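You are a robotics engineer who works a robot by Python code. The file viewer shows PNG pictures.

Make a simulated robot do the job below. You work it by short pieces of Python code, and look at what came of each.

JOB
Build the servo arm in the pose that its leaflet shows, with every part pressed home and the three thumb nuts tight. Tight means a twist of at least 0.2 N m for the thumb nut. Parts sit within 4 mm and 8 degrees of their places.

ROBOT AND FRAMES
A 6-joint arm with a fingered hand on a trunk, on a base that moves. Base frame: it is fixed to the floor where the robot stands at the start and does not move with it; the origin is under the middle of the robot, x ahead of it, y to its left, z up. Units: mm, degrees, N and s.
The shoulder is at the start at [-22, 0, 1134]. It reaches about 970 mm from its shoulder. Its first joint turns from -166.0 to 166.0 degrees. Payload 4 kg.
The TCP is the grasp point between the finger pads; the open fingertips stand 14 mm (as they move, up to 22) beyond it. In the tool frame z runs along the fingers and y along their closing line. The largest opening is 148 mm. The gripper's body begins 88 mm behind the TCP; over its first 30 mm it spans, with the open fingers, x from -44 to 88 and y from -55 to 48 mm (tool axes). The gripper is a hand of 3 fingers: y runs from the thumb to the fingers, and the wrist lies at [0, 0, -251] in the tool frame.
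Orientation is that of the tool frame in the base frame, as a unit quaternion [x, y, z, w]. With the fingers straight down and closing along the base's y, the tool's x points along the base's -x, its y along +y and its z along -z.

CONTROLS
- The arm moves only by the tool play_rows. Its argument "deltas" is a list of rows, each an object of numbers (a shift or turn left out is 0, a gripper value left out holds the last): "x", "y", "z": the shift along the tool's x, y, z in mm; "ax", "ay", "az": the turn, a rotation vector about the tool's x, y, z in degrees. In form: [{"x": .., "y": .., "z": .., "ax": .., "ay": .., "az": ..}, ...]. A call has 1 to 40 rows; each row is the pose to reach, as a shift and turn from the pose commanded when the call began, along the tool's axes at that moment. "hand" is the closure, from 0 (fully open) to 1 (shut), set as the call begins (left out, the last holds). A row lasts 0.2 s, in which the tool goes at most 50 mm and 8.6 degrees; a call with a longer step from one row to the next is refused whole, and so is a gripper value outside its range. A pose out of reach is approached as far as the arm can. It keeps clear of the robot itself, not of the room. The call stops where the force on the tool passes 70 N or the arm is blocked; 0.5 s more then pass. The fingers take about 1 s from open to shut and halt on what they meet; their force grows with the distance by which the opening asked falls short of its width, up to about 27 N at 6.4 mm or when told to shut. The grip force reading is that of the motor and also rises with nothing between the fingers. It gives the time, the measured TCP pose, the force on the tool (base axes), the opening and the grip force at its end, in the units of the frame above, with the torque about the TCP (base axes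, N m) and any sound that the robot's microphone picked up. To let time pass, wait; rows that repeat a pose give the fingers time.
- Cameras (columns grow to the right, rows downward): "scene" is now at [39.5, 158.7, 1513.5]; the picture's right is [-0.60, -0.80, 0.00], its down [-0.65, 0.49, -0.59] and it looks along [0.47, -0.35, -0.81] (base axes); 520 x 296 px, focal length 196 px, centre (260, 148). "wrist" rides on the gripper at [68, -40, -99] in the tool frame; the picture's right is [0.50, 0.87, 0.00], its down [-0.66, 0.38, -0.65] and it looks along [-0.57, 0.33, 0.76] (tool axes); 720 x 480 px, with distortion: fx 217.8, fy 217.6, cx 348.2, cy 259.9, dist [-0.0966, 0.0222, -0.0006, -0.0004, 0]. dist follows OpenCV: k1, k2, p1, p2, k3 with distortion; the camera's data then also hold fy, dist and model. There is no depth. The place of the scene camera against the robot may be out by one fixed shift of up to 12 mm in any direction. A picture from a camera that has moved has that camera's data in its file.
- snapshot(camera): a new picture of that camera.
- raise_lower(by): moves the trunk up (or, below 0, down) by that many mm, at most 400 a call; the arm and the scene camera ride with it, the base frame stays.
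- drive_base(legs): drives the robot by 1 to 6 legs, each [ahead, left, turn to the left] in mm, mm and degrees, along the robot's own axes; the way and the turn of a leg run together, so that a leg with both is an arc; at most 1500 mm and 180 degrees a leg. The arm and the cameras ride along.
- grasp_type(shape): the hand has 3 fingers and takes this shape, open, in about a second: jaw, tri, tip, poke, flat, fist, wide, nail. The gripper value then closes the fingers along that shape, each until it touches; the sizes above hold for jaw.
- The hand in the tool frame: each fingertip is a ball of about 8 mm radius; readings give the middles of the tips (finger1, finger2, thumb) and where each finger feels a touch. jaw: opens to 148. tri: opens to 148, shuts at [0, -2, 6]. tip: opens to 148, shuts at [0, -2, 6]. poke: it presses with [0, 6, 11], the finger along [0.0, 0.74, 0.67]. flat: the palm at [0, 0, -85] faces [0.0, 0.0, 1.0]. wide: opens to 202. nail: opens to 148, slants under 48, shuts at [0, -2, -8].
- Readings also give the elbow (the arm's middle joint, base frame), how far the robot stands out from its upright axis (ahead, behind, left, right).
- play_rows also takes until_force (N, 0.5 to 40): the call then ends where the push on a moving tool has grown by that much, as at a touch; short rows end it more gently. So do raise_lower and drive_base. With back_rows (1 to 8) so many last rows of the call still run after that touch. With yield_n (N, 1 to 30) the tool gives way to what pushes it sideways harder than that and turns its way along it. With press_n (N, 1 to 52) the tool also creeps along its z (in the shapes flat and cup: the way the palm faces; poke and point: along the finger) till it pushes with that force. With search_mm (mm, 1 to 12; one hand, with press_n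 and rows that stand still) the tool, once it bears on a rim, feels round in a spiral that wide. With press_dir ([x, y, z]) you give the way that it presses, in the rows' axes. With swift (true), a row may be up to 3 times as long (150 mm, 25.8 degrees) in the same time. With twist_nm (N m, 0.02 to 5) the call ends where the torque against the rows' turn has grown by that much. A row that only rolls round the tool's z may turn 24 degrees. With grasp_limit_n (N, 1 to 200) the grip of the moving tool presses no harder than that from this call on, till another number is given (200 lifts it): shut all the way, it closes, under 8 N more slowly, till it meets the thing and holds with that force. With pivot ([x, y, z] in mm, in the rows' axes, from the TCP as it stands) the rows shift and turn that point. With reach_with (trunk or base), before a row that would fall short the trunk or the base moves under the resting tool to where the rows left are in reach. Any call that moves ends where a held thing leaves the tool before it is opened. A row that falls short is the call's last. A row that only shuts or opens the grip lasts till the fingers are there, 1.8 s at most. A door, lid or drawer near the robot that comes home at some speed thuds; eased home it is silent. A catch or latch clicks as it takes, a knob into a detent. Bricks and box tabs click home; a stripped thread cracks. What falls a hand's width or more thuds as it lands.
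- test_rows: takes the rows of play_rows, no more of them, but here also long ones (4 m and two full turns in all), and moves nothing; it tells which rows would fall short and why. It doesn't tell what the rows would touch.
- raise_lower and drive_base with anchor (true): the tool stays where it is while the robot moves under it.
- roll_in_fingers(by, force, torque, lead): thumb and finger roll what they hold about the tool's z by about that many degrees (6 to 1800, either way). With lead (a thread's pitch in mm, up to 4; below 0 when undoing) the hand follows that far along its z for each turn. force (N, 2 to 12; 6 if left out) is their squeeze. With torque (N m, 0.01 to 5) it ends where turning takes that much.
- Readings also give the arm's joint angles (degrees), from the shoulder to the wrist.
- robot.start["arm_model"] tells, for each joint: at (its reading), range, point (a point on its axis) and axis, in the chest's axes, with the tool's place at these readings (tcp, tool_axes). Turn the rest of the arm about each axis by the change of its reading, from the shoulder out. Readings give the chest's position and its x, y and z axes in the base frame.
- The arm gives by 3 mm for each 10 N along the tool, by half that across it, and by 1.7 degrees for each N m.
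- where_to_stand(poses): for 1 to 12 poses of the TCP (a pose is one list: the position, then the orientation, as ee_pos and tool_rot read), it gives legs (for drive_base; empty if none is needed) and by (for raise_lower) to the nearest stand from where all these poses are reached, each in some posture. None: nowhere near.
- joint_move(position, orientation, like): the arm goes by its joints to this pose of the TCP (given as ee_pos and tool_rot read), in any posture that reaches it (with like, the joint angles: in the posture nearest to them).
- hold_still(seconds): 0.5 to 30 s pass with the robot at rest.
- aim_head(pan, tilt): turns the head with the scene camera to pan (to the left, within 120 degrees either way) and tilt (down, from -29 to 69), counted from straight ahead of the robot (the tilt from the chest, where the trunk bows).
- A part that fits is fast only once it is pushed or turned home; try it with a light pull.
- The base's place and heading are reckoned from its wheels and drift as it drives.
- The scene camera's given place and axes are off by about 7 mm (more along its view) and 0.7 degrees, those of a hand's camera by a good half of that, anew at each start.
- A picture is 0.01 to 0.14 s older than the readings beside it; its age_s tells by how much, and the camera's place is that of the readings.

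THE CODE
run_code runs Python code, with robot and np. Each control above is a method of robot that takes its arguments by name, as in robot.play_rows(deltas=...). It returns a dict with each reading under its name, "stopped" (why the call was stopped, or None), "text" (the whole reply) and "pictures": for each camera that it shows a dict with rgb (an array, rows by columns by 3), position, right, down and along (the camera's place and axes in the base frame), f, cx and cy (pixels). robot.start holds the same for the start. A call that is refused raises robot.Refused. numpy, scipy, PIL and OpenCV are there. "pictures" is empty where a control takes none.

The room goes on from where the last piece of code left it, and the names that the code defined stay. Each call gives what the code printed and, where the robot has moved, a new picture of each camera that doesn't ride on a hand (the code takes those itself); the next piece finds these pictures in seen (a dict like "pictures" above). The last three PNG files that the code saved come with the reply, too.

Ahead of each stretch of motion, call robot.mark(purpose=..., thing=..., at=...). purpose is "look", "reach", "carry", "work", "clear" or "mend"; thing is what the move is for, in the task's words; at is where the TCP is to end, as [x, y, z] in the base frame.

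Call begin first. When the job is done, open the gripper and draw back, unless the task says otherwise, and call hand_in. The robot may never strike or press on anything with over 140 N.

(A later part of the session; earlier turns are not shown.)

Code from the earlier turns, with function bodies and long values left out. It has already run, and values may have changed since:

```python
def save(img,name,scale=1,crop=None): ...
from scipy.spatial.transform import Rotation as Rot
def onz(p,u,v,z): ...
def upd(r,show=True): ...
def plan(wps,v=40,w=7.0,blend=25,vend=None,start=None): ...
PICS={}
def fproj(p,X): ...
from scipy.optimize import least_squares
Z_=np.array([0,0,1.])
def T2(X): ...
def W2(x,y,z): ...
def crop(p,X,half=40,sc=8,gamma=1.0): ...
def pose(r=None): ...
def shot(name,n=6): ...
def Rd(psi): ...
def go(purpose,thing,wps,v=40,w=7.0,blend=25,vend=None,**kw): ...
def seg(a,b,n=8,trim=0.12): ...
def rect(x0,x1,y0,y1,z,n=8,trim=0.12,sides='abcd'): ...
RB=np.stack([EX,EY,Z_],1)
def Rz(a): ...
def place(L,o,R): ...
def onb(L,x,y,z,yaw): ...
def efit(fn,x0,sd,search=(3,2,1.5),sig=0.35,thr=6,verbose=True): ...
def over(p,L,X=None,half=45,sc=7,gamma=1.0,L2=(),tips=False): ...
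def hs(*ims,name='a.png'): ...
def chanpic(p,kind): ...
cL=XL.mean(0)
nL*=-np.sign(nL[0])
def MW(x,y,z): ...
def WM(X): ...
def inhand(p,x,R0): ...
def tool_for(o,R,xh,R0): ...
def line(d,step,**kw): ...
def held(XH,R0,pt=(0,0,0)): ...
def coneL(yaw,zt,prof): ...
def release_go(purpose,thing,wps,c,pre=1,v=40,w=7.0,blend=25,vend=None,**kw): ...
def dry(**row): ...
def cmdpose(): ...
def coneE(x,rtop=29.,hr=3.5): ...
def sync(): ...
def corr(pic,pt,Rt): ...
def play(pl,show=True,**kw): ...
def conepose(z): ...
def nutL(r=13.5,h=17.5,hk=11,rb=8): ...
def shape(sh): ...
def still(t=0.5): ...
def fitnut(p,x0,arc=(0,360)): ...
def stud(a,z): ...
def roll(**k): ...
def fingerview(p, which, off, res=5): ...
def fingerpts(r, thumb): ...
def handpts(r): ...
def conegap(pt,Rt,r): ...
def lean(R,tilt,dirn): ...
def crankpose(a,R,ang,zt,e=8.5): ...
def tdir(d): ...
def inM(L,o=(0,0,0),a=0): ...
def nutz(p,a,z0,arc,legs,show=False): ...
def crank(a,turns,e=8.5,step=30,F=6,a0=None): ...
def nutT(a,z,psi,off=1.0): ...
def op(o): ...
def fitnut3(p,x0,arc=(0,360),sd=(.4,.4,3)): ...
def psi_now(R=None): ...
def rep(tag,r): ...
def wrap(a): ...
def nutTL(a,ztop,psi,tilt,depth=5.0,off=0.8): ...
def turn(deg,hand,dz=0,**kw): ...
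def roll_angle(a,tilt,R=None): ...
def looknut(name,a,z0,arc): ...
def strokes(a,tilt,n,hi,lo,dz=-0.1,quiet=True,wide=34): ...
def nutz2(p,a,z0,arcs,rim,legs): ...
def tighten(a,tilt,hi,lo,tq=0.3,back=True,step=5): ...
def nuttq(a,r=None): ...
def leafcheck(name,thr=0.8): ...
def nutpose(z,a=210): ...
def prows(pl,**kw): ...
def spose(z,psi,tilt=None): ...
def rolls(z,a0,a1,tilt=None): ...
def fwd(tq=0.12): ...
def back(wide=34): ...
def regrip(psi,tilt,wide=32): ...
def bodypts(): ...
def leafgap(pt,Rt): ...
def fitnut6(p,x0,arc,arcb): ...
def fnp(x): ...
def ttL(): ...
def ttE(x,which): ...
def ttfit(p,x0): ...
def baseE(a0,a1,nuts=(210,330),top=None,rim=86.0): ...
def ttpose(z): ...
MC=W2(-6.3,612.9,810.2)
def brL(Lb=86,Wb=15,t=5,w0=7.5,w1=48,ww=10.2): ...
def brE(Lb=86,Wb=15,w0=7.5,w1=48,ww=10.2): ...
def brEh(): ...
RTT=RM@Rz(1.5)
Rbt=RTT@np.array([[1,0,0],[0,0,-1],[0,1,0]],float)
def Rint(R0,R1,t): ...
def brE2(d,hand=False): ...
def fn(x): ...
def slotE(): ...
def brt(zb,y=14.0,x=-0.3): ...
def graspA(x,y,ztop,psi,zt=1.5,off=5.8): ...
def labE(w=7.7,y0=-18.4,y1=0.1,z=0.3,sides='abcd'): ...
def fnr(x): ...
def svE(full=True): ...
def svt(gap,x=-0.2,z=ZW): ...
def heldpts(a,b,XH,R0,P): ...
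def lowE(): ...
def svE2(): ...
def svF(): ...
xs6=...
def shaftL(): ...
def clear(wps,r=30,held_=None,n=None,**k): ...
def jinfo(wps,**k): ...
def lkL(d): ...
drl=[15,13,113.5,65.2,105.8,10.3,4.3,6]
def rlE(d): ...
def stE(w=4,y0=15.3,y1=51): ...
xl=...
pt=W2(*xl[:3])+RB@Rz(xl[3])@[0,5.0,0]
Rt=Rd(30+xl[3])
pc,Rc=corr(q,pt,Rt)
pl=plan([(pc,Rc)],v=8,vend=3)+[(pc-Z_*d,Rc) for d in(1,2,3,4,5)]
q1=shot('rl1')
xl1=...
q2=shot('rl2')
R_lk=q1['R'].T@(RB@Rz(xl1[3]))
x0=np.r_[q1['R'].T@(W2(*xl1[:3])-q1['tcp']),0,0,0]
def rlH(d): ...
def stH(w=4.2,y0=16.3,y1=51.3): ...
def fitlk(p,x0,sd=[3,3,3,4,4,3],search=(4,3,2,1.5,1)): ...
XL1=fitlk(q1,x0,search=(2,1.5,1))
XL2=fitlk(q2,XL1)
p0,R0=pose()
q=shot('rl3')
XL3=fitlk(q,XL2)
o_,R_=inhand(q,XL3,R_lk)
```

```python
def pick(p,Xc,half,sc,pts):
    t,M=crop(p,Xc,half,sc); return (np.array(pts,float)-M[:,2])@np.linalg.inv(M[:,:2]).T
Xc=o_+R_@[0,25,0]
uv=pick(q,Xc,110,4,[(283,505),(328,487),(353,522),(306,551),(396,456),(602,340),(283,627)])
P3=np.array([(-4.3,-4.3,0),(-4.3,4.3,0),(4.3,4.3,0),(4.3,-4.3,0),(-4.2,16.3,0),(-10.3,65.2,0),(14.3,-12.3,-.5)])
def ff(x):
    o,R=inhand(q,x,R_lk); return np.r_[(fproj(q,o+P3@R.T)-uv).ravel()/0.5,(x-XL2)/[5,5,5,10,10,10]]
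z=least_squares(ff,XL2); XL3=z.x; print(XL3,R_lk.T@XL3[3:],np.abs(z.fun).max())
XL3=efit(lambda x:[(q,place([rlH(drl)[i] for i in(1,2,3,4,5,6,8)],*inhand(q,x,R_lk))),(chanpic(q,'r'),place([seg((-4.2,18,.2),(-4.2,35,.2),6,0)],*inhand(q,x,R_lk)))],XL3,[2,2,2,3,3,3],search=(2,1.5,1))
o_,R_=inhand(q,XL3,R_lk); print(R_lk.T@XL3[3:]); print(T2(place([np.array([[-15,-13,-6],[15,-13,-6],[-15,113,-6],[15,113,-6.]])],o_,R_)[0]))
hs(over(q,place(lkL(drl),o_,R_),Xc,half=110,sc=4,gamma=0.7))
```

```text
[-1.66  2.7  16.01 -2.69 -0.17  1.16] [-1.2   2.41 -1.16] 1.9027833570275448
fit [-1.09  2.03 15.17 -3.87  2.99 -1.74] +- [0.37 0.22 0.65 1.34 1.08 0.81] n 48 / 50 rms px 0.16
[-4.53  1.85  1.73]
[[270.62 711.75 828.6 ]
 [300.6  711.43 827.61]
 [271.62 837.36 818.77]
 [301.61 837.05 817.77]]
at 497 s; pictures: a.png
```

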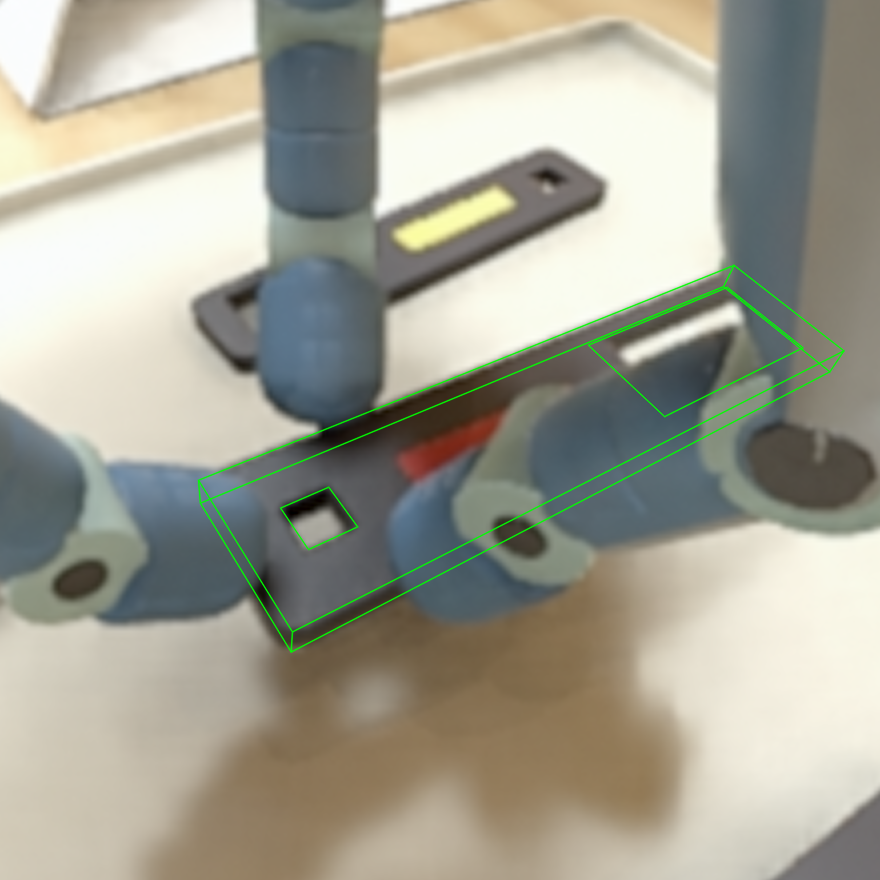

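```python
p0,R0=pose()
robot.mark(purpose='mend',thing='red-stripe link',at=[float(x) for x in p0-25*Z_])
r=play([(p0-Z_*d,R0) for d in(3,8,13,17,20,22,23.5,25,26.5,28)],until_force=2.5)
p0,R0=pose()
r=release_go('mend','red-stripe link',[(p0+34*Z_,R0)],op(44),pre=1,v=20)
r=shape('nail')
q=shot('rl4'); save(q['rgb'][::-1,::-1].copy(),'b.png',2)
hs(over(q,onb(lkL(drl),287,724,810,-0.6),W2(289,755,810),half=110,sc=4,gamma=0.7))
```

```text
t 499.6 bench [287.85 724.33 822.74] off [-0.6  -1.09  0.68] [-0.12 -0.15  0.09] F [ 0.11 -0.09  1.6 ] T [0.04 0.02 0.06] open 26.2 gf 7.0
    fingertips: [[12.0, 7.1, 2.6], [-13.9, 12.8, 4.7], [-0.3, -19.1, 4.9]]
    touch: [-, [-14.7, 7.6, 13.5], [-4.0, -19.9, 12.9]]
    joint angles: [-0.7, 44.8, 0.0, 93.0, -0.3, 35.1, -117.0]
    stopped in row 10: the force on the tool changed by as much as was asked; the commanded pose now lies on the row's line, as far along as the tool got
t 501.6 bench [289.  724.1 856.3] off [ 0.54 -1.32  0.23] [-0.09 -0.06  0.05] F [ 0.52 -0.13  0.6 ] T [-0.01 -0.    0.02] open 44.0 gf 0.1
    fingertips: [[25.9, 14.9, 6.4], [-26.4, 15.2, 6.4], [-0.7, -29.8, 5.9]]
    joint angles: [-0.6, 41.0, 0.0, 93.7, -0.2, 38.2, -117.1]
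nail [[69.8, 41.8, 6.4], [-70.3, 39.5, 7.3], [-0.4, -81.4, 6.5]] 142.7 None
at 502 s; pictures: scene, b.png, a.png
```

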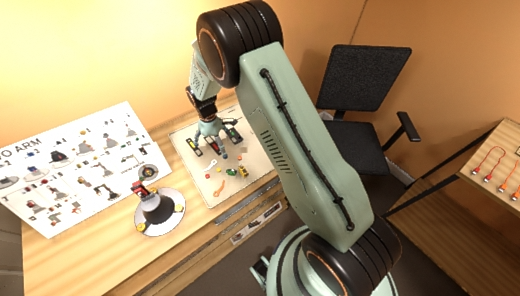

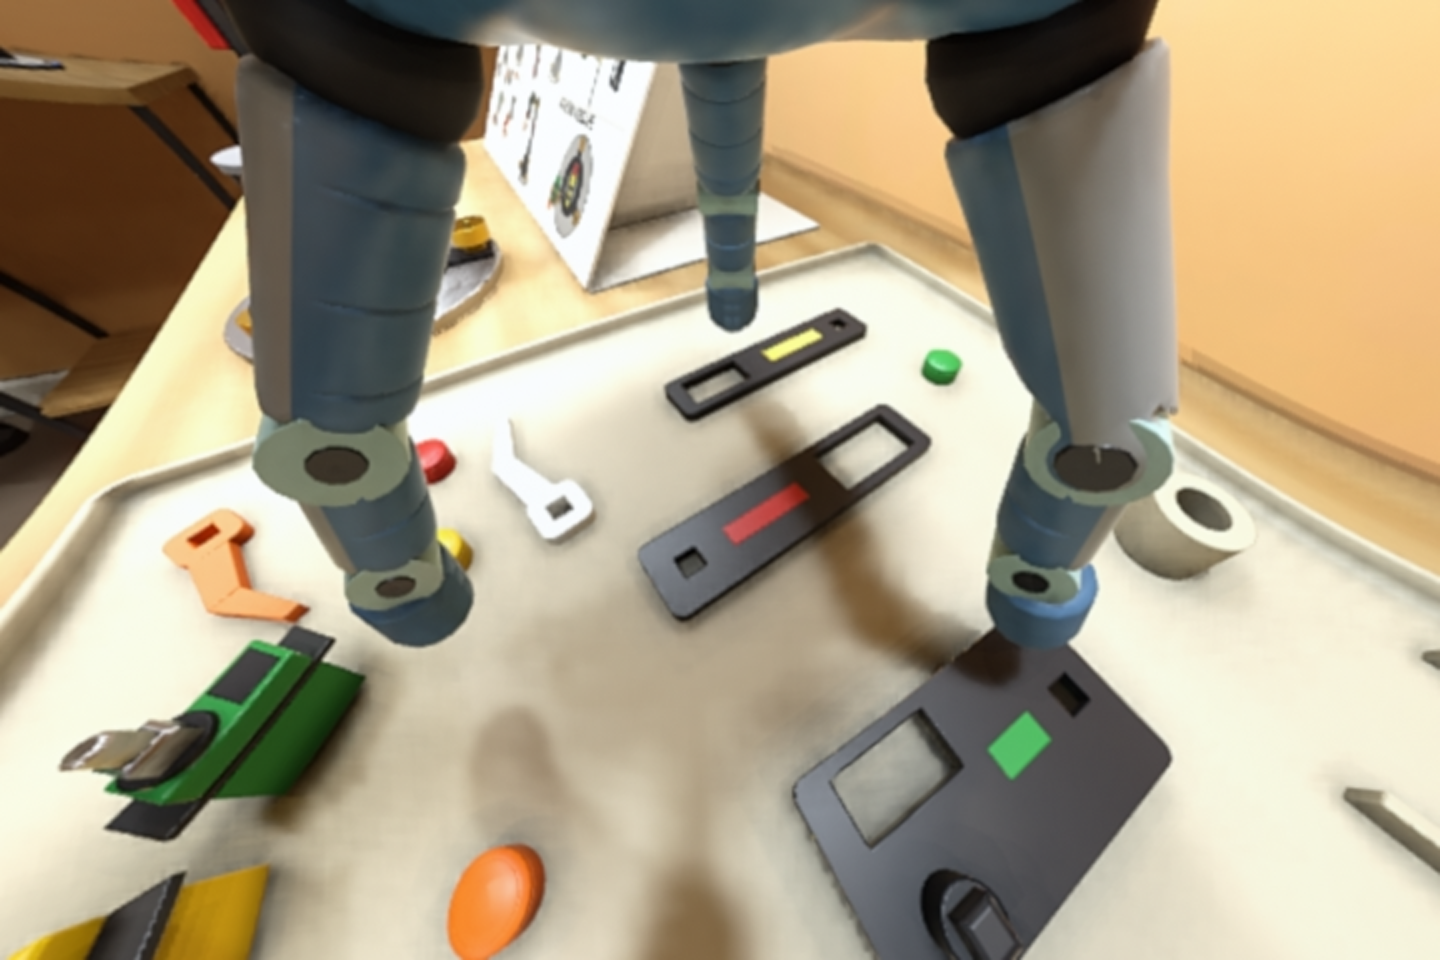

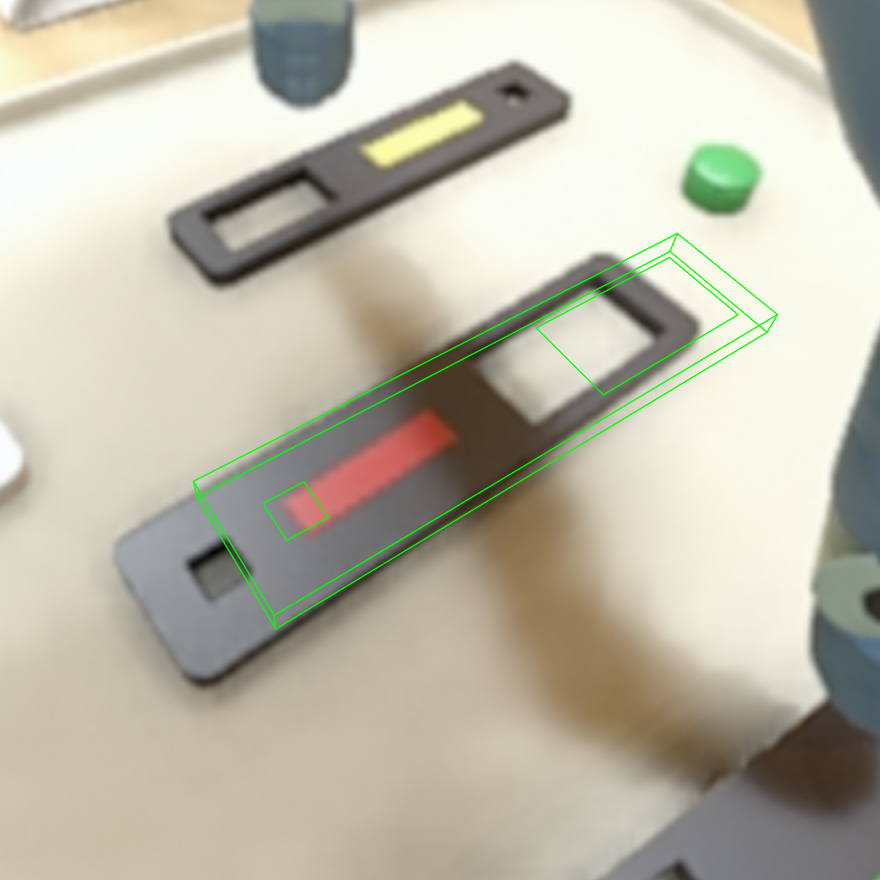

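```python
uv=pick(q,W2(289,755,810),110,4,[(220,570),(565,355)]); a,b=[onz(q,*u,810) for u in uv]; a,b=T2(a),T2(b); yaw=np.degrees(np.arctan2(*(b-a)[1::-1]))-90; print(a,b,yaw)
def rlF(d):
    Wb,e,Lt,w0,w1,ww,h,t=d
    return [seg((-Wb,-8,-.5),(-Wb,108,-.5),20,0),seg((Wb,-9,-t+.5),(Wb,108,-t+.5),20,0),seg((-11,-e,-.5),(11,-e,-.5),8,0),seg((-11,Lt,-.5),(11,Lt,-.5),8,0)]+rect(-h,h,-h,h,0,4,0.2,'ab')+[seg((-h,-h,-t),(-h,h-2,-t),4,.2)]+[seg((-ww,w0,0),(ww,w0,0)),seg((ww,w0,0),(ww,w1,0)),seg((-ww,w0+3,-t),(-ww,w1-3,-t)),seg((-ww+3,w1,-t),(ww-3,w1,-t))]
def stF(w,y0,y1): return rect(-w,w,y0,y1,.2,8,.15)
xl=efit(lambda x:[(q,onb(rlF([15,*x[4:9],4.3,x[9]]),*x[:4])),(chanpic(q,'r'),onb(stF(*x[10:]),*x[:4]))],[a[0],a[1],810,yaw,13,113.5,65.2,105.8,10.3,6,4.2,16.3,51.3],[2,2,0.4,2,.5,1,1,1,.3,.5,.3,1,1],search=(3,2.5,1.5,1))
drl=[15,*xl[4:9],4.3,xl[9]]; dst=xl[10:]
hs(over(q,onb(lkL(drl)+stF(*dst),*xl[:4]),half=100,sc=5,gamma=0.7))
pt=W2(*xl[:3])+RB@Rz(xl[3])@[0,5.0,0]; pt[2]=834; Rt=Rd(30+xl[3])
pc,Rc=corr(q,pt,Rt)
go('reach','red-stripe link',[(pc+6*Z_,Rc),(pc,Rc)],v=10,blend=8,hand=op(42))
q1=shot('rl5')
hs(over(q1,onb(lkL(drl),*xl[:4]),W2(289,725,815),half=110,sc=4,gamma=0.7,tips=True),crop(q1,W2(289,725,815),110,4,0.7)[0],name='b.png')
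```

```text
[290.06 707.09 810.  ] [286.35 789.49 810.  ] 2.5748323480114834
fit [289.74 706.45 810.65   3.57  14.2  113.68  65.01 106.61  10.6    5.63   4.23  16.35  50.95] +- [0.16 0.15 0.3  0.07 0.17 0.31 0.23 0.38 0.1  0.21 0.07 0.17 0.2 ] n 128 / 132 rms px 0.16
t 504.0 bench [288.95 712.06 834.74] off [-0.14 -0.77  0.75] [-0.18 -0.18 -0.3 ] F [ 0.07 -0.5   0.7 ] T [-0.04  0.01 -0.01] open 61.3 gf 0.0
    fingertips: [[27.5, 15.6, -6.7], [-28.1, 15.4, -6.0], [-1.2, -45.1, 5.0]]
    joint angles: [-0.6, 42.2, 0.0, 96.2, -0.2, 34.5, -122.6]
at 504 s; pictures: scene, a.png, b.png
```

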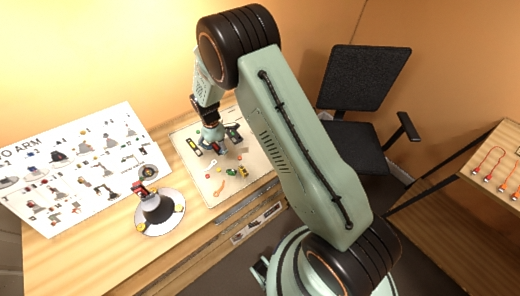

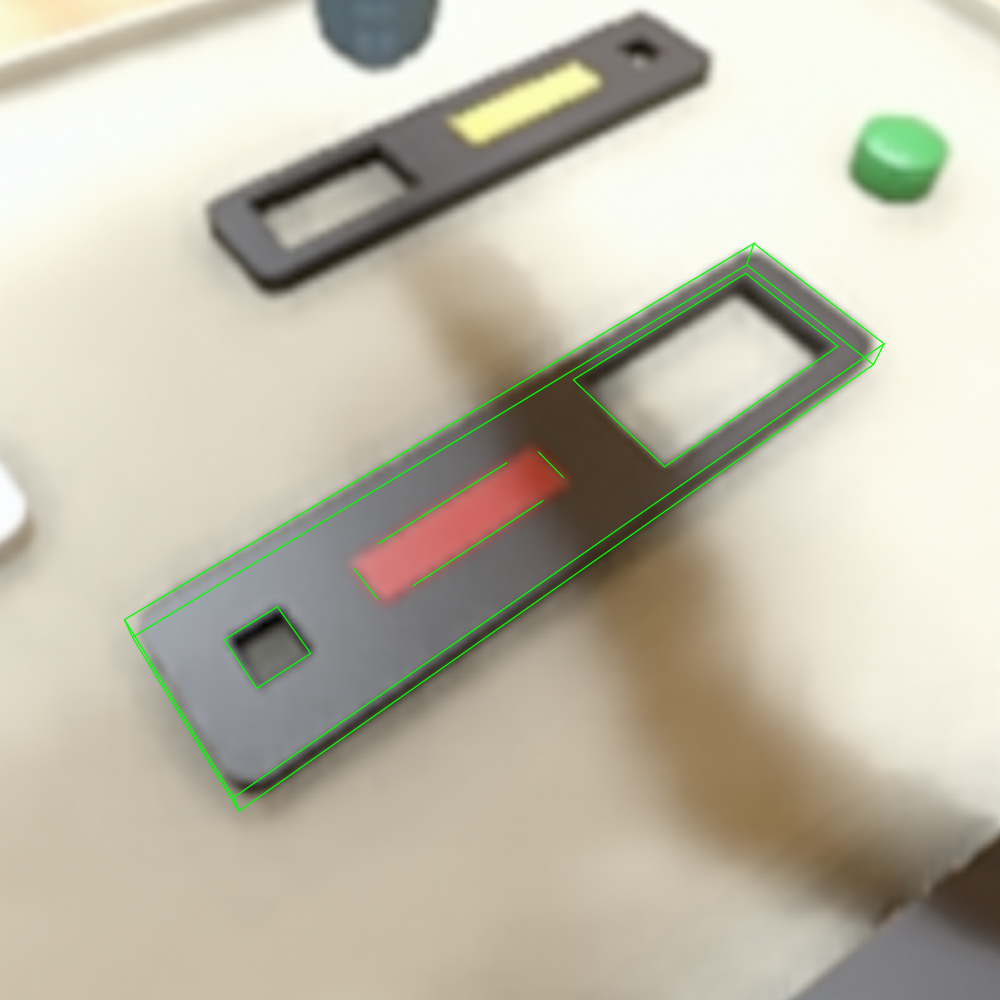

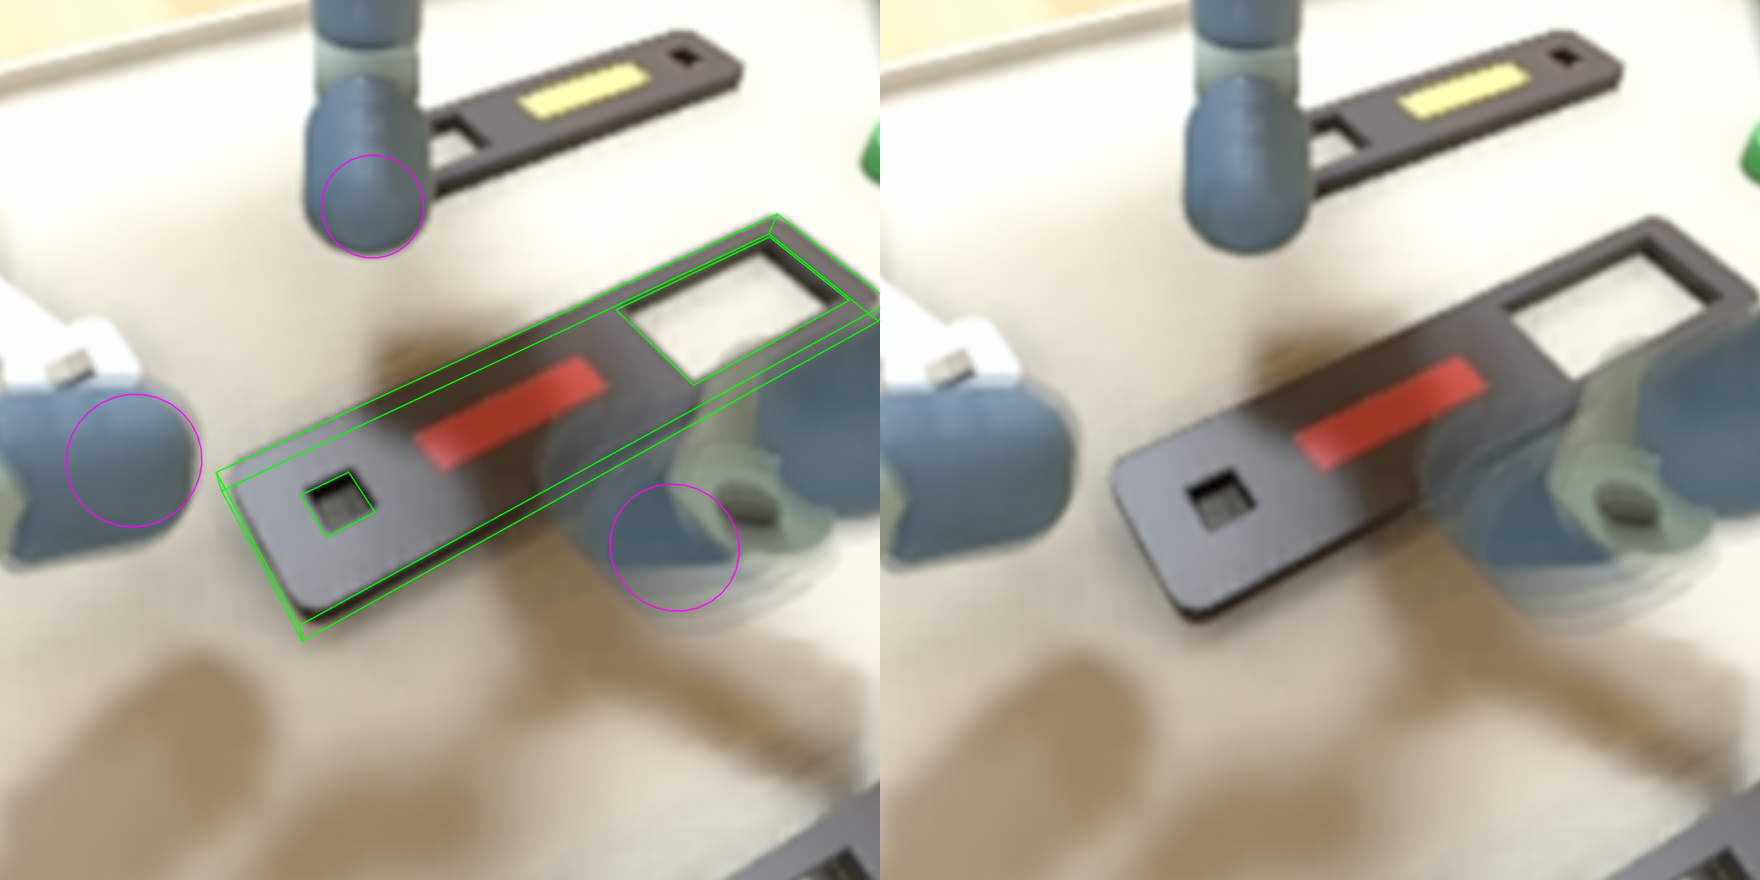

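```python
s=robot.snapshot(camera='wrist'); print(s['text'][:900])
drl[1]=13.2
if 'fingertips' in s: upd(s,False)
q1=shot('rl5')
hs(over(q1,onb(lkL(drl),*xl[:4]),W2(289,725,815),half=110,sc=4,gamma=0.7,tips=True),crop(q1,W2(289,725,815),110,4,0.7)[0],name='b.png')
```

```text
taken
at 504 s; pictures: b.png
```

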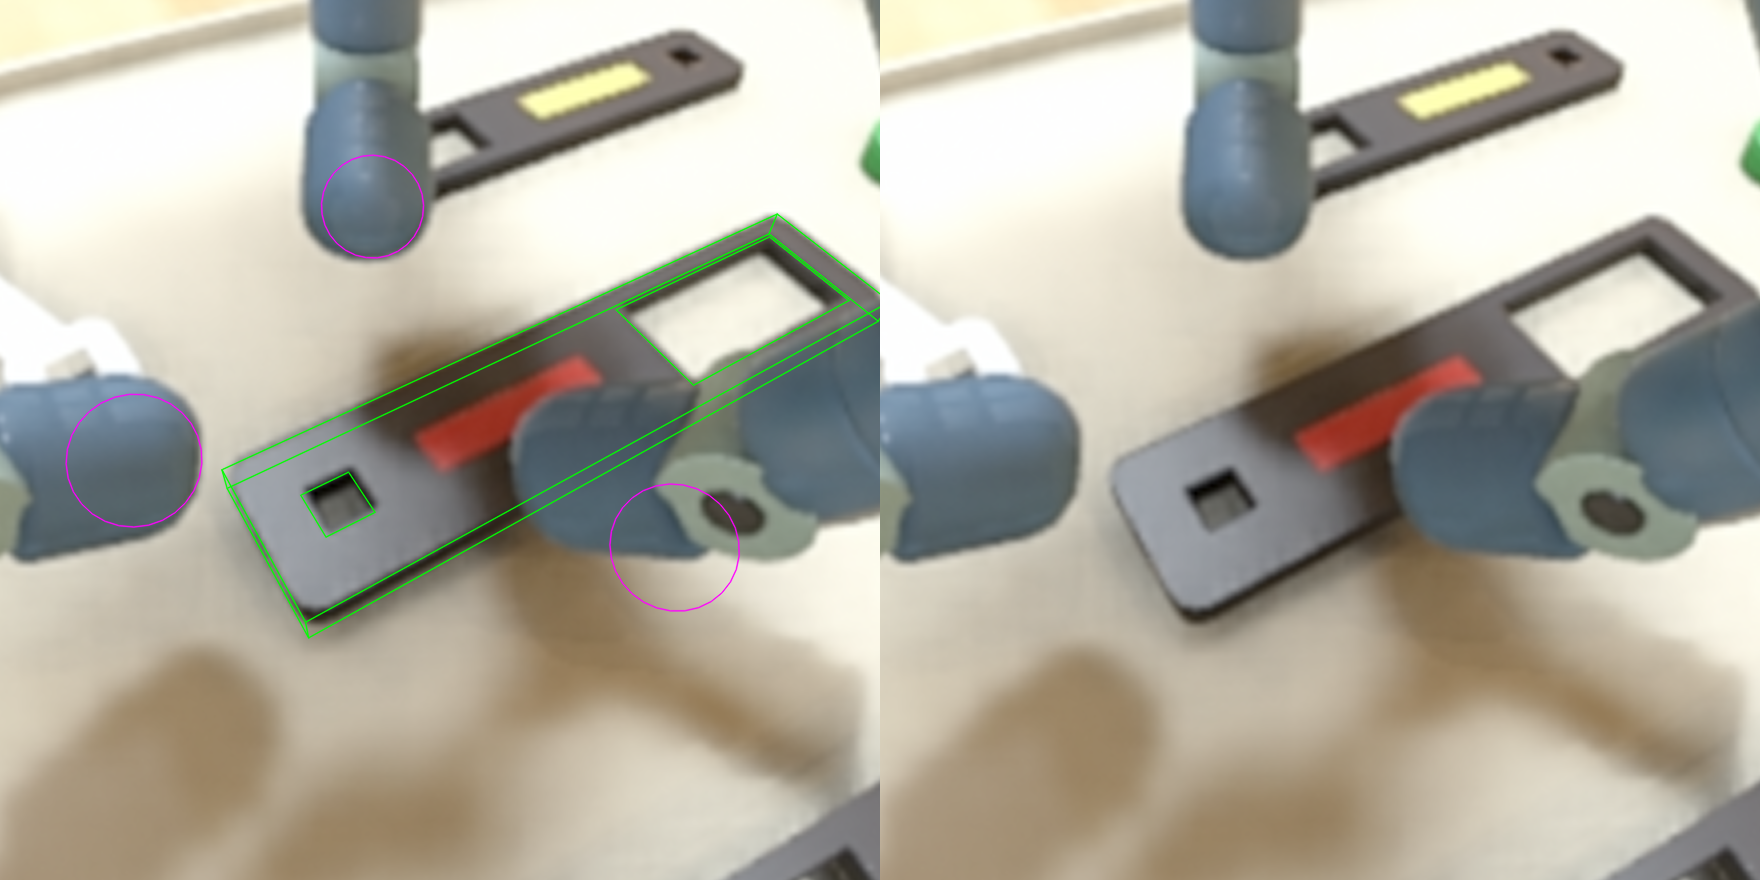

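```python
pt=W2(*xl[:3])+RB@Rz(xl[3])@[-0.3,5.0,0]; pt[2]=812; Rt=Rd(30+xl[3])
pc,Rc=corr(q1,pt,Rt); p0,R0=pose()
robot.mark(purpose='reach',thing='red-stripe link',at=[float(x) for x in pc-7*Z_])
pl=plan([(pc,Rc)],v=6,vend=3)+[(pc-Z_*d,Rc) for d in(1.5,3,4.3,5.6,6.8,8,9.2,10.4,11.6,13)]
r=play(pl,until_force=3,hand=op(45))
q1=shot('rl6')
hs(over(q1,onb(lkL(drl),*xl[:4]),W2(289,725,812),half=110,sc=4,gamma=0.7,tips=True),crop(q1,W2(289,725,812),110,4,0.7)[0],name='b.png')
```

```text
t 507.8 bench [289.21 710.81 803.9 ] off [-0.18 -0.86  0.45] [-0.21 -0.17 -0.14] F [-0.04  0.3   1.3 ] T [ 0.02 -0.02  0.02] open 47.0 gf 0.1
    fingertips: [[25.6, 14.9, -7.8], [-26.4, 14.6, -8.3], [0.0, -31.6, -7.8]]
    touch: [-, -, [0.4, -29.1, 0.1]]
    joint angles: [-0.6, 45.7, 0.0, 95.6, -0.2, 31.6, -123.1]
    stopped in row 14: the force on the tool changed by as much as was asked; the commanded pose now lies on the row's line, as far along as the tool got
at 508 s; pictures: scene, b.png
```

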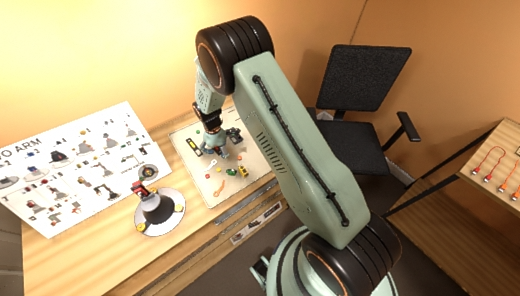

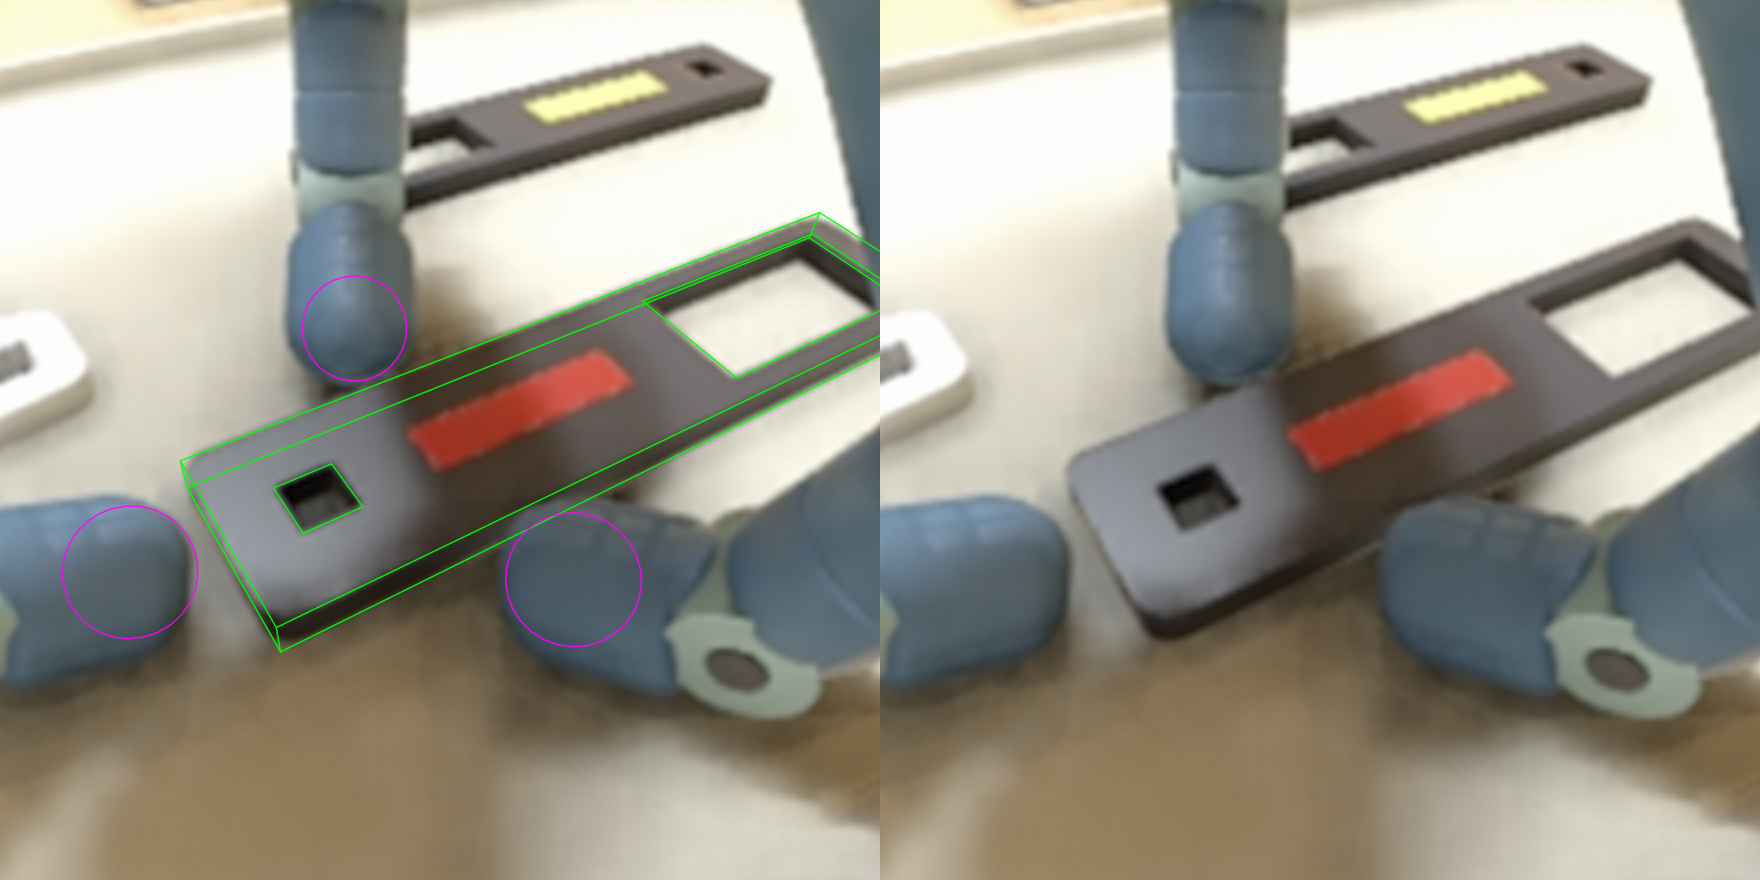

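```python
R_lk=q1['R'].T@(RB@Rz(xl[3])); x0=np.r_[q1['R'].T@(W2(*xl[:3])-q1['tcp']),0,0,0]
def rlH(d):
    Wb,e,Lt,w0,w1,ww,h,t=d
    return [seg((-Wb,-8,-.5),(-Wb,2,-.5),5,0),seg((-Wb,42,-.5),(-Wb,100,-.5),14,0),seg((Wb-.5,-9,-t+.5),(Wb-.5,0,-t+.5),5,0)]+rect(-h,h,-h,h,0,4,0.2,'abcd')+[seg((-4,w0,0),(6,w0,0),5,0),seg((-ww,w0+4,-t),(-ww,w1-10,-t),8,0)]
def stH(): w,y0,y1=dst; return [seg((-w,y0+2,.2),(-w,y1-2,.2),10,0),seg((-w+1,y0,.2),(w-1,y0,.2),4,0),seg((-w+1,y1,.2),(w-1,y1,.2),4,0),seg((w,y0+2,.2),(w,y1-2,.2),10,0)]
XL1=fitlk(q1,x0,search=(2,1.5,1)); print(x0,R_lk.T@XL1[3:])
r=play([pose()]*3,hand=1.0,grasp_limit_n=5,press_n=3)
q2=shot('rl7')
XL2=fitlk(q2,XL1,search=(6,4,3,2,1.5,1)); print(R_lk.T@XL2[3:])
o_,R_=inhand(q2,XL2,R_lk)
hs(over(q2,place(rlH(drl)+stH(),o_,R_),W2(289,725,812),half=110,sc=4,gamma=0.7,tips=True),crop(q2,W2(289,725,812),110,4,0.7)[0])
```

```text
fit [ 5.48  1.07 -9.28 -0.77  1.68 -1.51] +- [0.32 0.2  0.45 0.32 0.39 0.25] n 78 / 81 rms px 0.19
[ 3.75  2.12 -6.8   0.    0.    0.  ] [-1.84 -0.18  1.51]
t 509.1 bench [289.28 711.03 802.98] off [-0.19 -1.28  1.03] [-0.17 -0.23 -0.15] F [-1.12 -0.65  1.6 ] T [ 0.06 -0.01  0.  ] open 33.8 gf 5.4
    mean force: [-0.15, 0.17, 1.59]
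    fingertips: [[19.5, 10.8, -9.4], [-20.8, 12.6, -9.0], [0.6, -26.0, -9.0]]
    touch: [[14.8, 7.5, -6.3], [-19.1, 7.3, -3.1], [-4.6, -20.8, -2.3]]
    joint angles: [-0.6, 45.8, 0.0, 95.6, -0.2, 31.5, -123.1]
fit [  4.82   0.39 -10.28  -0.75   1.81  -1.74] +- [0.32 0.19 0.43 0.31 0.37 0.23] n 77 / 81 rms px 0.17
[-1.94 -0.26  1.74]
at 509 s; pictures: scene, a.png
```

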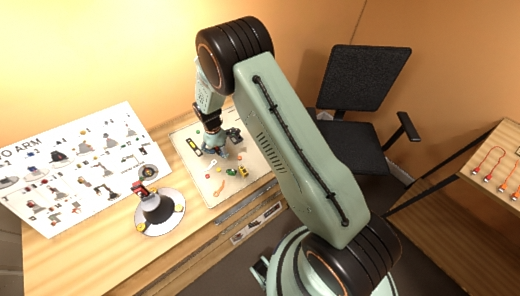

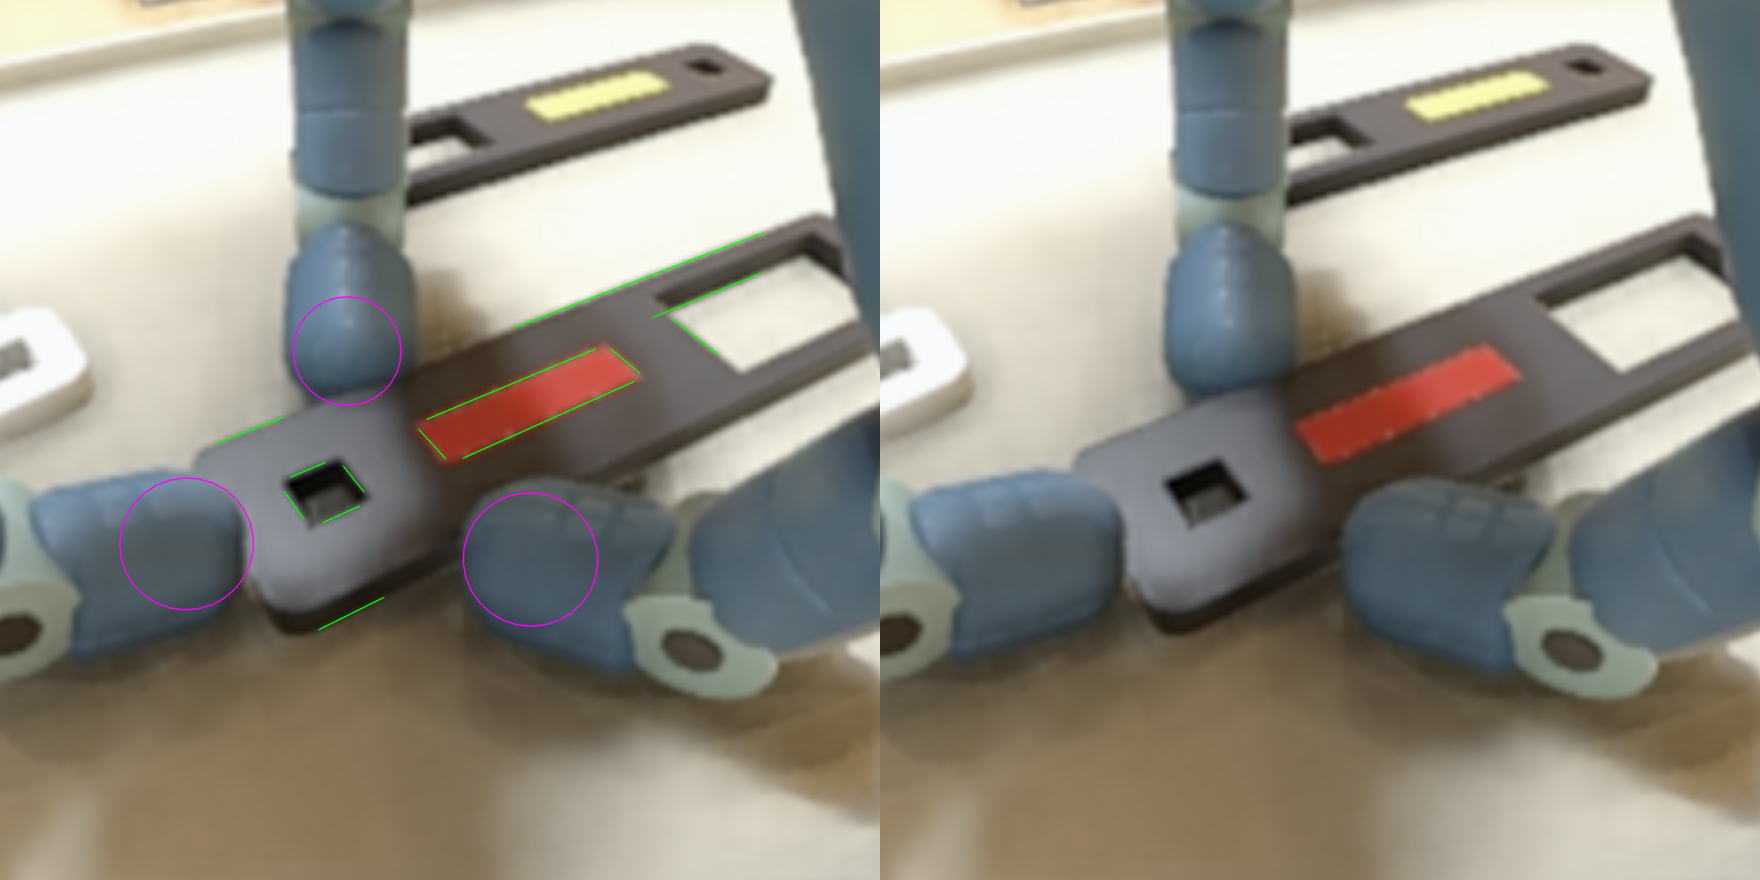

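```python
p0,R0=pose()
robot.mark(purpose='carry',thing='red-stripe link',at=[float(x) for x in p0+30*Z_])
r=play([(p0+Z_*d,R0) for d in(0.2,0.8,3,8,15,23,31)],hand=1.0,grasp_limit_n=10)
q=shot('rl8')
XL3=fitlk(q,XL2,search=(6,4,3,2,1.5,1)); print(R_lk.T@XL3[3:])
o_,R_=inhand(q,XL3,R_lk)
hs(over(q,place(rlH(drl)+stH(),o_,R_),o_+R_@[0,25,0],half=110,sc=4,gamma=0.7,tips=True),crop(q,o_+R_@[0,25,0],110,4,0.7)[0])
```

```text
t 510.9 bench [289.41 710.94 833.99] off [-0.07 -1.38  1.04] [-0.17 -0.26 -0.11] F [ 0.42  0.66 -0.5 ] T [ 0.02 -0.02  0.  ] open 33.1 gf 9.9
    fingertips: [[19.5, 11.7, -9.8], [-20.8, 12.6, -9.0], [-0.2, -26.3, -8.1]]
    touch: [[15.2, 7.9, -5.2], [-19.0, 6.2, -1.7], [-4.5, -21.4, -2.2]]
    joint angles: [-0.6, 42.1, 0.0, 96.6, -0.3, 34.2, -123.1]
fit [ 3.66  0.44 -9.32 -1.66  1.55 -1.48] +- [0.32 0.2  0.45 0.31 0.38 0.24] n 76 / 81 rms px 0.18
[-2.18  0.65  1.48]
at 511 s; pictures: scene, a.png
```

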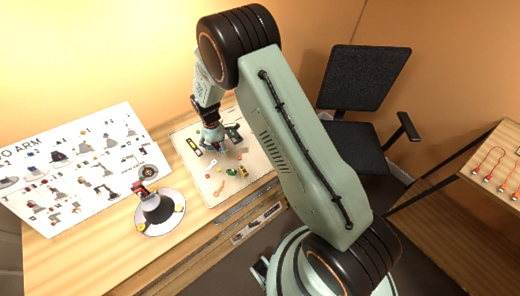

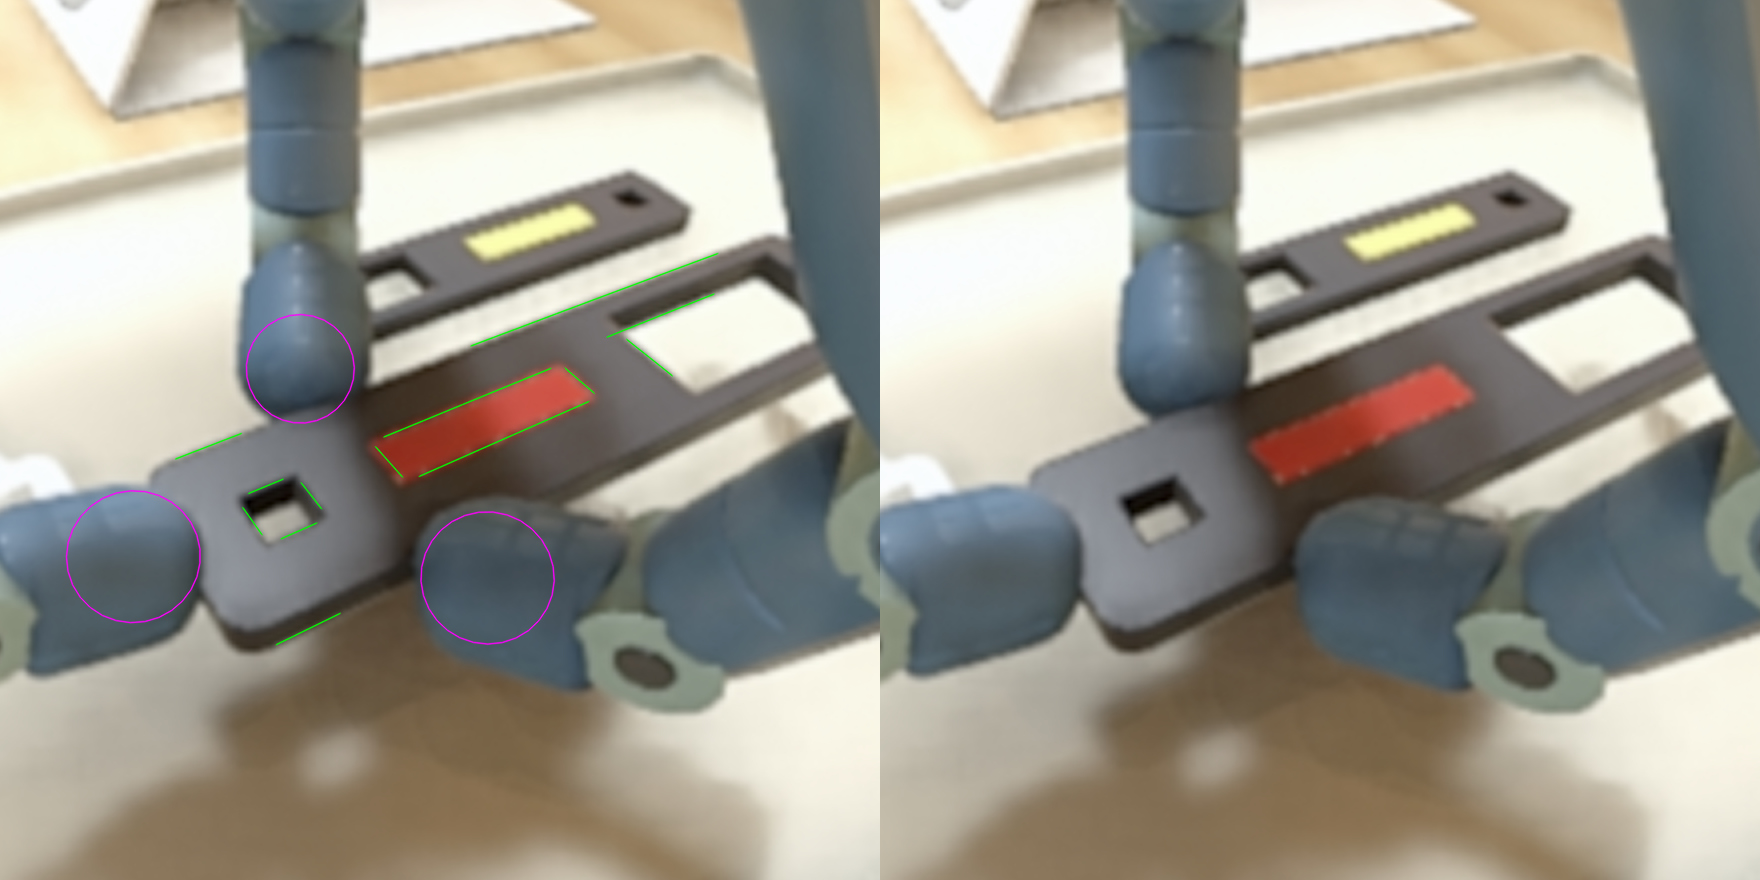

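```python
q1=PICS['rl6']
def fnl(p,x,m):
    Wl,Wr,h,w0,ww,sw,s0,s1,t=m
    L=[seg((-Wl,-8,-.5),(-Wl,2,-.5),5,0),seg((-Wl,42,-.5),(-Wl,100,-.5),14,0),seg((Wr,-9,-t),(Wr,0,-t),5,0),seg((Wr,55,-t),(Wr,85,-t),8,0)]+rect(-h,h,-h,h,0,4,0.2,'abcd')+[seg((-4,w0,0),(6,w0,0),5,0),seg((-ww,w0+4,-t),(-ww,100,-t),8,0)]
    S=[seg((-sw,s0+2,.2),(-sw,s1-2,.2),10,0),seg((-3,s0,.2),(3,s0,.2),4,0),seg((-3,s1,.2),(3,s1,.2),4,0),seg((sw,s0+2,.2),(sw,s1-2,.2),10,0)]
    return [(p,place(L,*inhand(p,x,R_lk))),(chanpic(p,'r'),place(S,*inhand(p,x,R_lk)))]
z=efit(lambda x:fnl(q1,[x[0],x[1],-6.3,0,0,x[2]],x[3:]),[3.4,2.1,0,15,14.5,4.3,65,10.6,4.2,16.3,51,5.6],[2,2,2,.4,.4,.3,1,.3,.3,1,1,.3],search=(2.5,1.5,1))
ml=z[3:]; Xref=np.array([z[0],z[1],-6.3,0,0,z[2]])
def fitlk(p,x0,sd=[3,3,3,4,4,3],search=(3,2,1.5,1)):
    x=efit(lambda x:fnl(p,x,ml),x0,sd,search=search); print('  pitch,roll,yaw',R_lk.T@x[3:]); return x
fitlk(q1,Xref); XL3=fitlk(q,Xref)
SH=svt(0)+RTT@xs6[:3]+Rbt@[0,10,0]; print('shaft foot',RTT.T@(SH-MC))
def lkt(gap,dx=0,dz=0): return SH+RTT@np.array([dx,-7-gap,dz])   # hole centre on the link's front face
ph,Rh=tool_for(lkt(30,4,2),Rbt,XL3,R_lk)
p0,R0=pose(); LK=np.array([[x,y,z] for x in(-15,15) for y in(-13,20,60,113) for z in(0,-6)],float)
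wps=[(p0+W2(-5,-5,45),R0),(W2(150,625,960),Rint(R0,Rh,0.12)),(MW(55,-42,170),Rint(R0,Rh,0.65)),(ph,Rh)]
jinfo(wps,blend=35); print(clear(wps,r=25,held_=(XL3,R_lk,LK),blend=35)); print([int((((heldpts(a,b,XL3,R_lk,LK))-cL)@nL).min()) for a,b in plan(wps,blend=35)])
```

```text
fit [ 3.24  2.38 -0.1  15.11 14.86  4.15 64.84 10.63  4.26 15.95 50.72  5.69] +- [0.08 0.07 0.08 0.11 0.14 0.07 0.16 0.2  0.06 0.14 0.16 0.23] n 87 / 89 rms px 0.16
fit [ 3.56  2.19 -6.82 -0.22  0.28 -0.3 ] +- [0.3  0.19 0.43 0.31 0.34 0.21] n 88 / 89 rms px 0.17
  pitch,roll,yaw [-0.35  0.05  0.3 ]
fit [ 2.13  1.58 -7.18 -1.08  0.18 -0.2 ] +- [0.31 0.19 0.43 0.29 0.35 0.22] n 87 / 89 rms px 0.16
  pitch,roll,yaw [-0.7   0.84  0.2 ]
shaft foot [ -0.21   4.37 149.91]
rows 19 minJ5 18.0 steps [ 6.  6.  5. 32. 10. 36.] J6 -123.0 59.0 end [ -61.   53.  125. -113.   97.   59.    0.]
[191. 188. 173. 156. 126.  97.  78.  65.  55.  48.  42.  40.  39.  34.  26.  20.  17.  16.  15.]
[-54, -34, -7, 20, 48, 76, 99, 118, 138, 159, 181, 202, 223, 231, 223, 215, 207, 202, 200]
at 511 s; pictures: none, as the robot has not moved
```

```python
go('carry','red-stripe link',wps,blend=35)
q=shot('rl9'); save(q['rgb'][::-1,::-1].copy(),'b.png',2)
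XL4=fitlk(q,XL3)
o_,R_=inhand(q,XL4,R_lk); print('hole',RTT.T@(o_-MC),Rot.from_matrix(RTT.T@R_@Rbt.T@RTT).as_rotvec(degrees=True))
Ls=place(svF()+shaftL(),svt(0)+RTT@xs6[:3],Rbt)
hs(over(q,sum([l for _,l in fnl(q,XL4,ml)],[]),SH,half=80,sc=5.5,gamma=0.6,L2=Ls),crop(q,SH,80,5.5,0.6)[0])
```

```text
t 515.0 bench [ -4.2  585.89 965.13] off [ 0.17 -1.25  0.29] [-0.21  0.19  0.06] F [ 0.29 -0.67  0.2 ] T [ 0.    0.   -0.02] open 32.0 gf 10.0
    fingertips: [[18.0, 9.6, -9.8], [-21.0, 10.8, -8.2], [-0.8, -24.8, -9.3]]
    touch: [[16.3, 4.3, -1.6], [-19.6, 5.1, -1.3], [-3.3, -20.8, -3.7]]
    joint angles: [-61.1, 52.9, 0.0, 125.4, -113.3, 96.9, 59.4]
fit [ 4.87 -1.04 -9.26  3.37 -2.2  -0.48] +- [0.34 0.21 0.48 0.34 0.43 0.25] n 73 / 89 rms px 0.24
  pitch,roll,yaw [ 3.59 -1.81  0.48]
hole [  7.56 -35.49 151.56] [ 4.04 -0.17 -2.58]
at 515 s; pictures: scene, b.png, a.png
```

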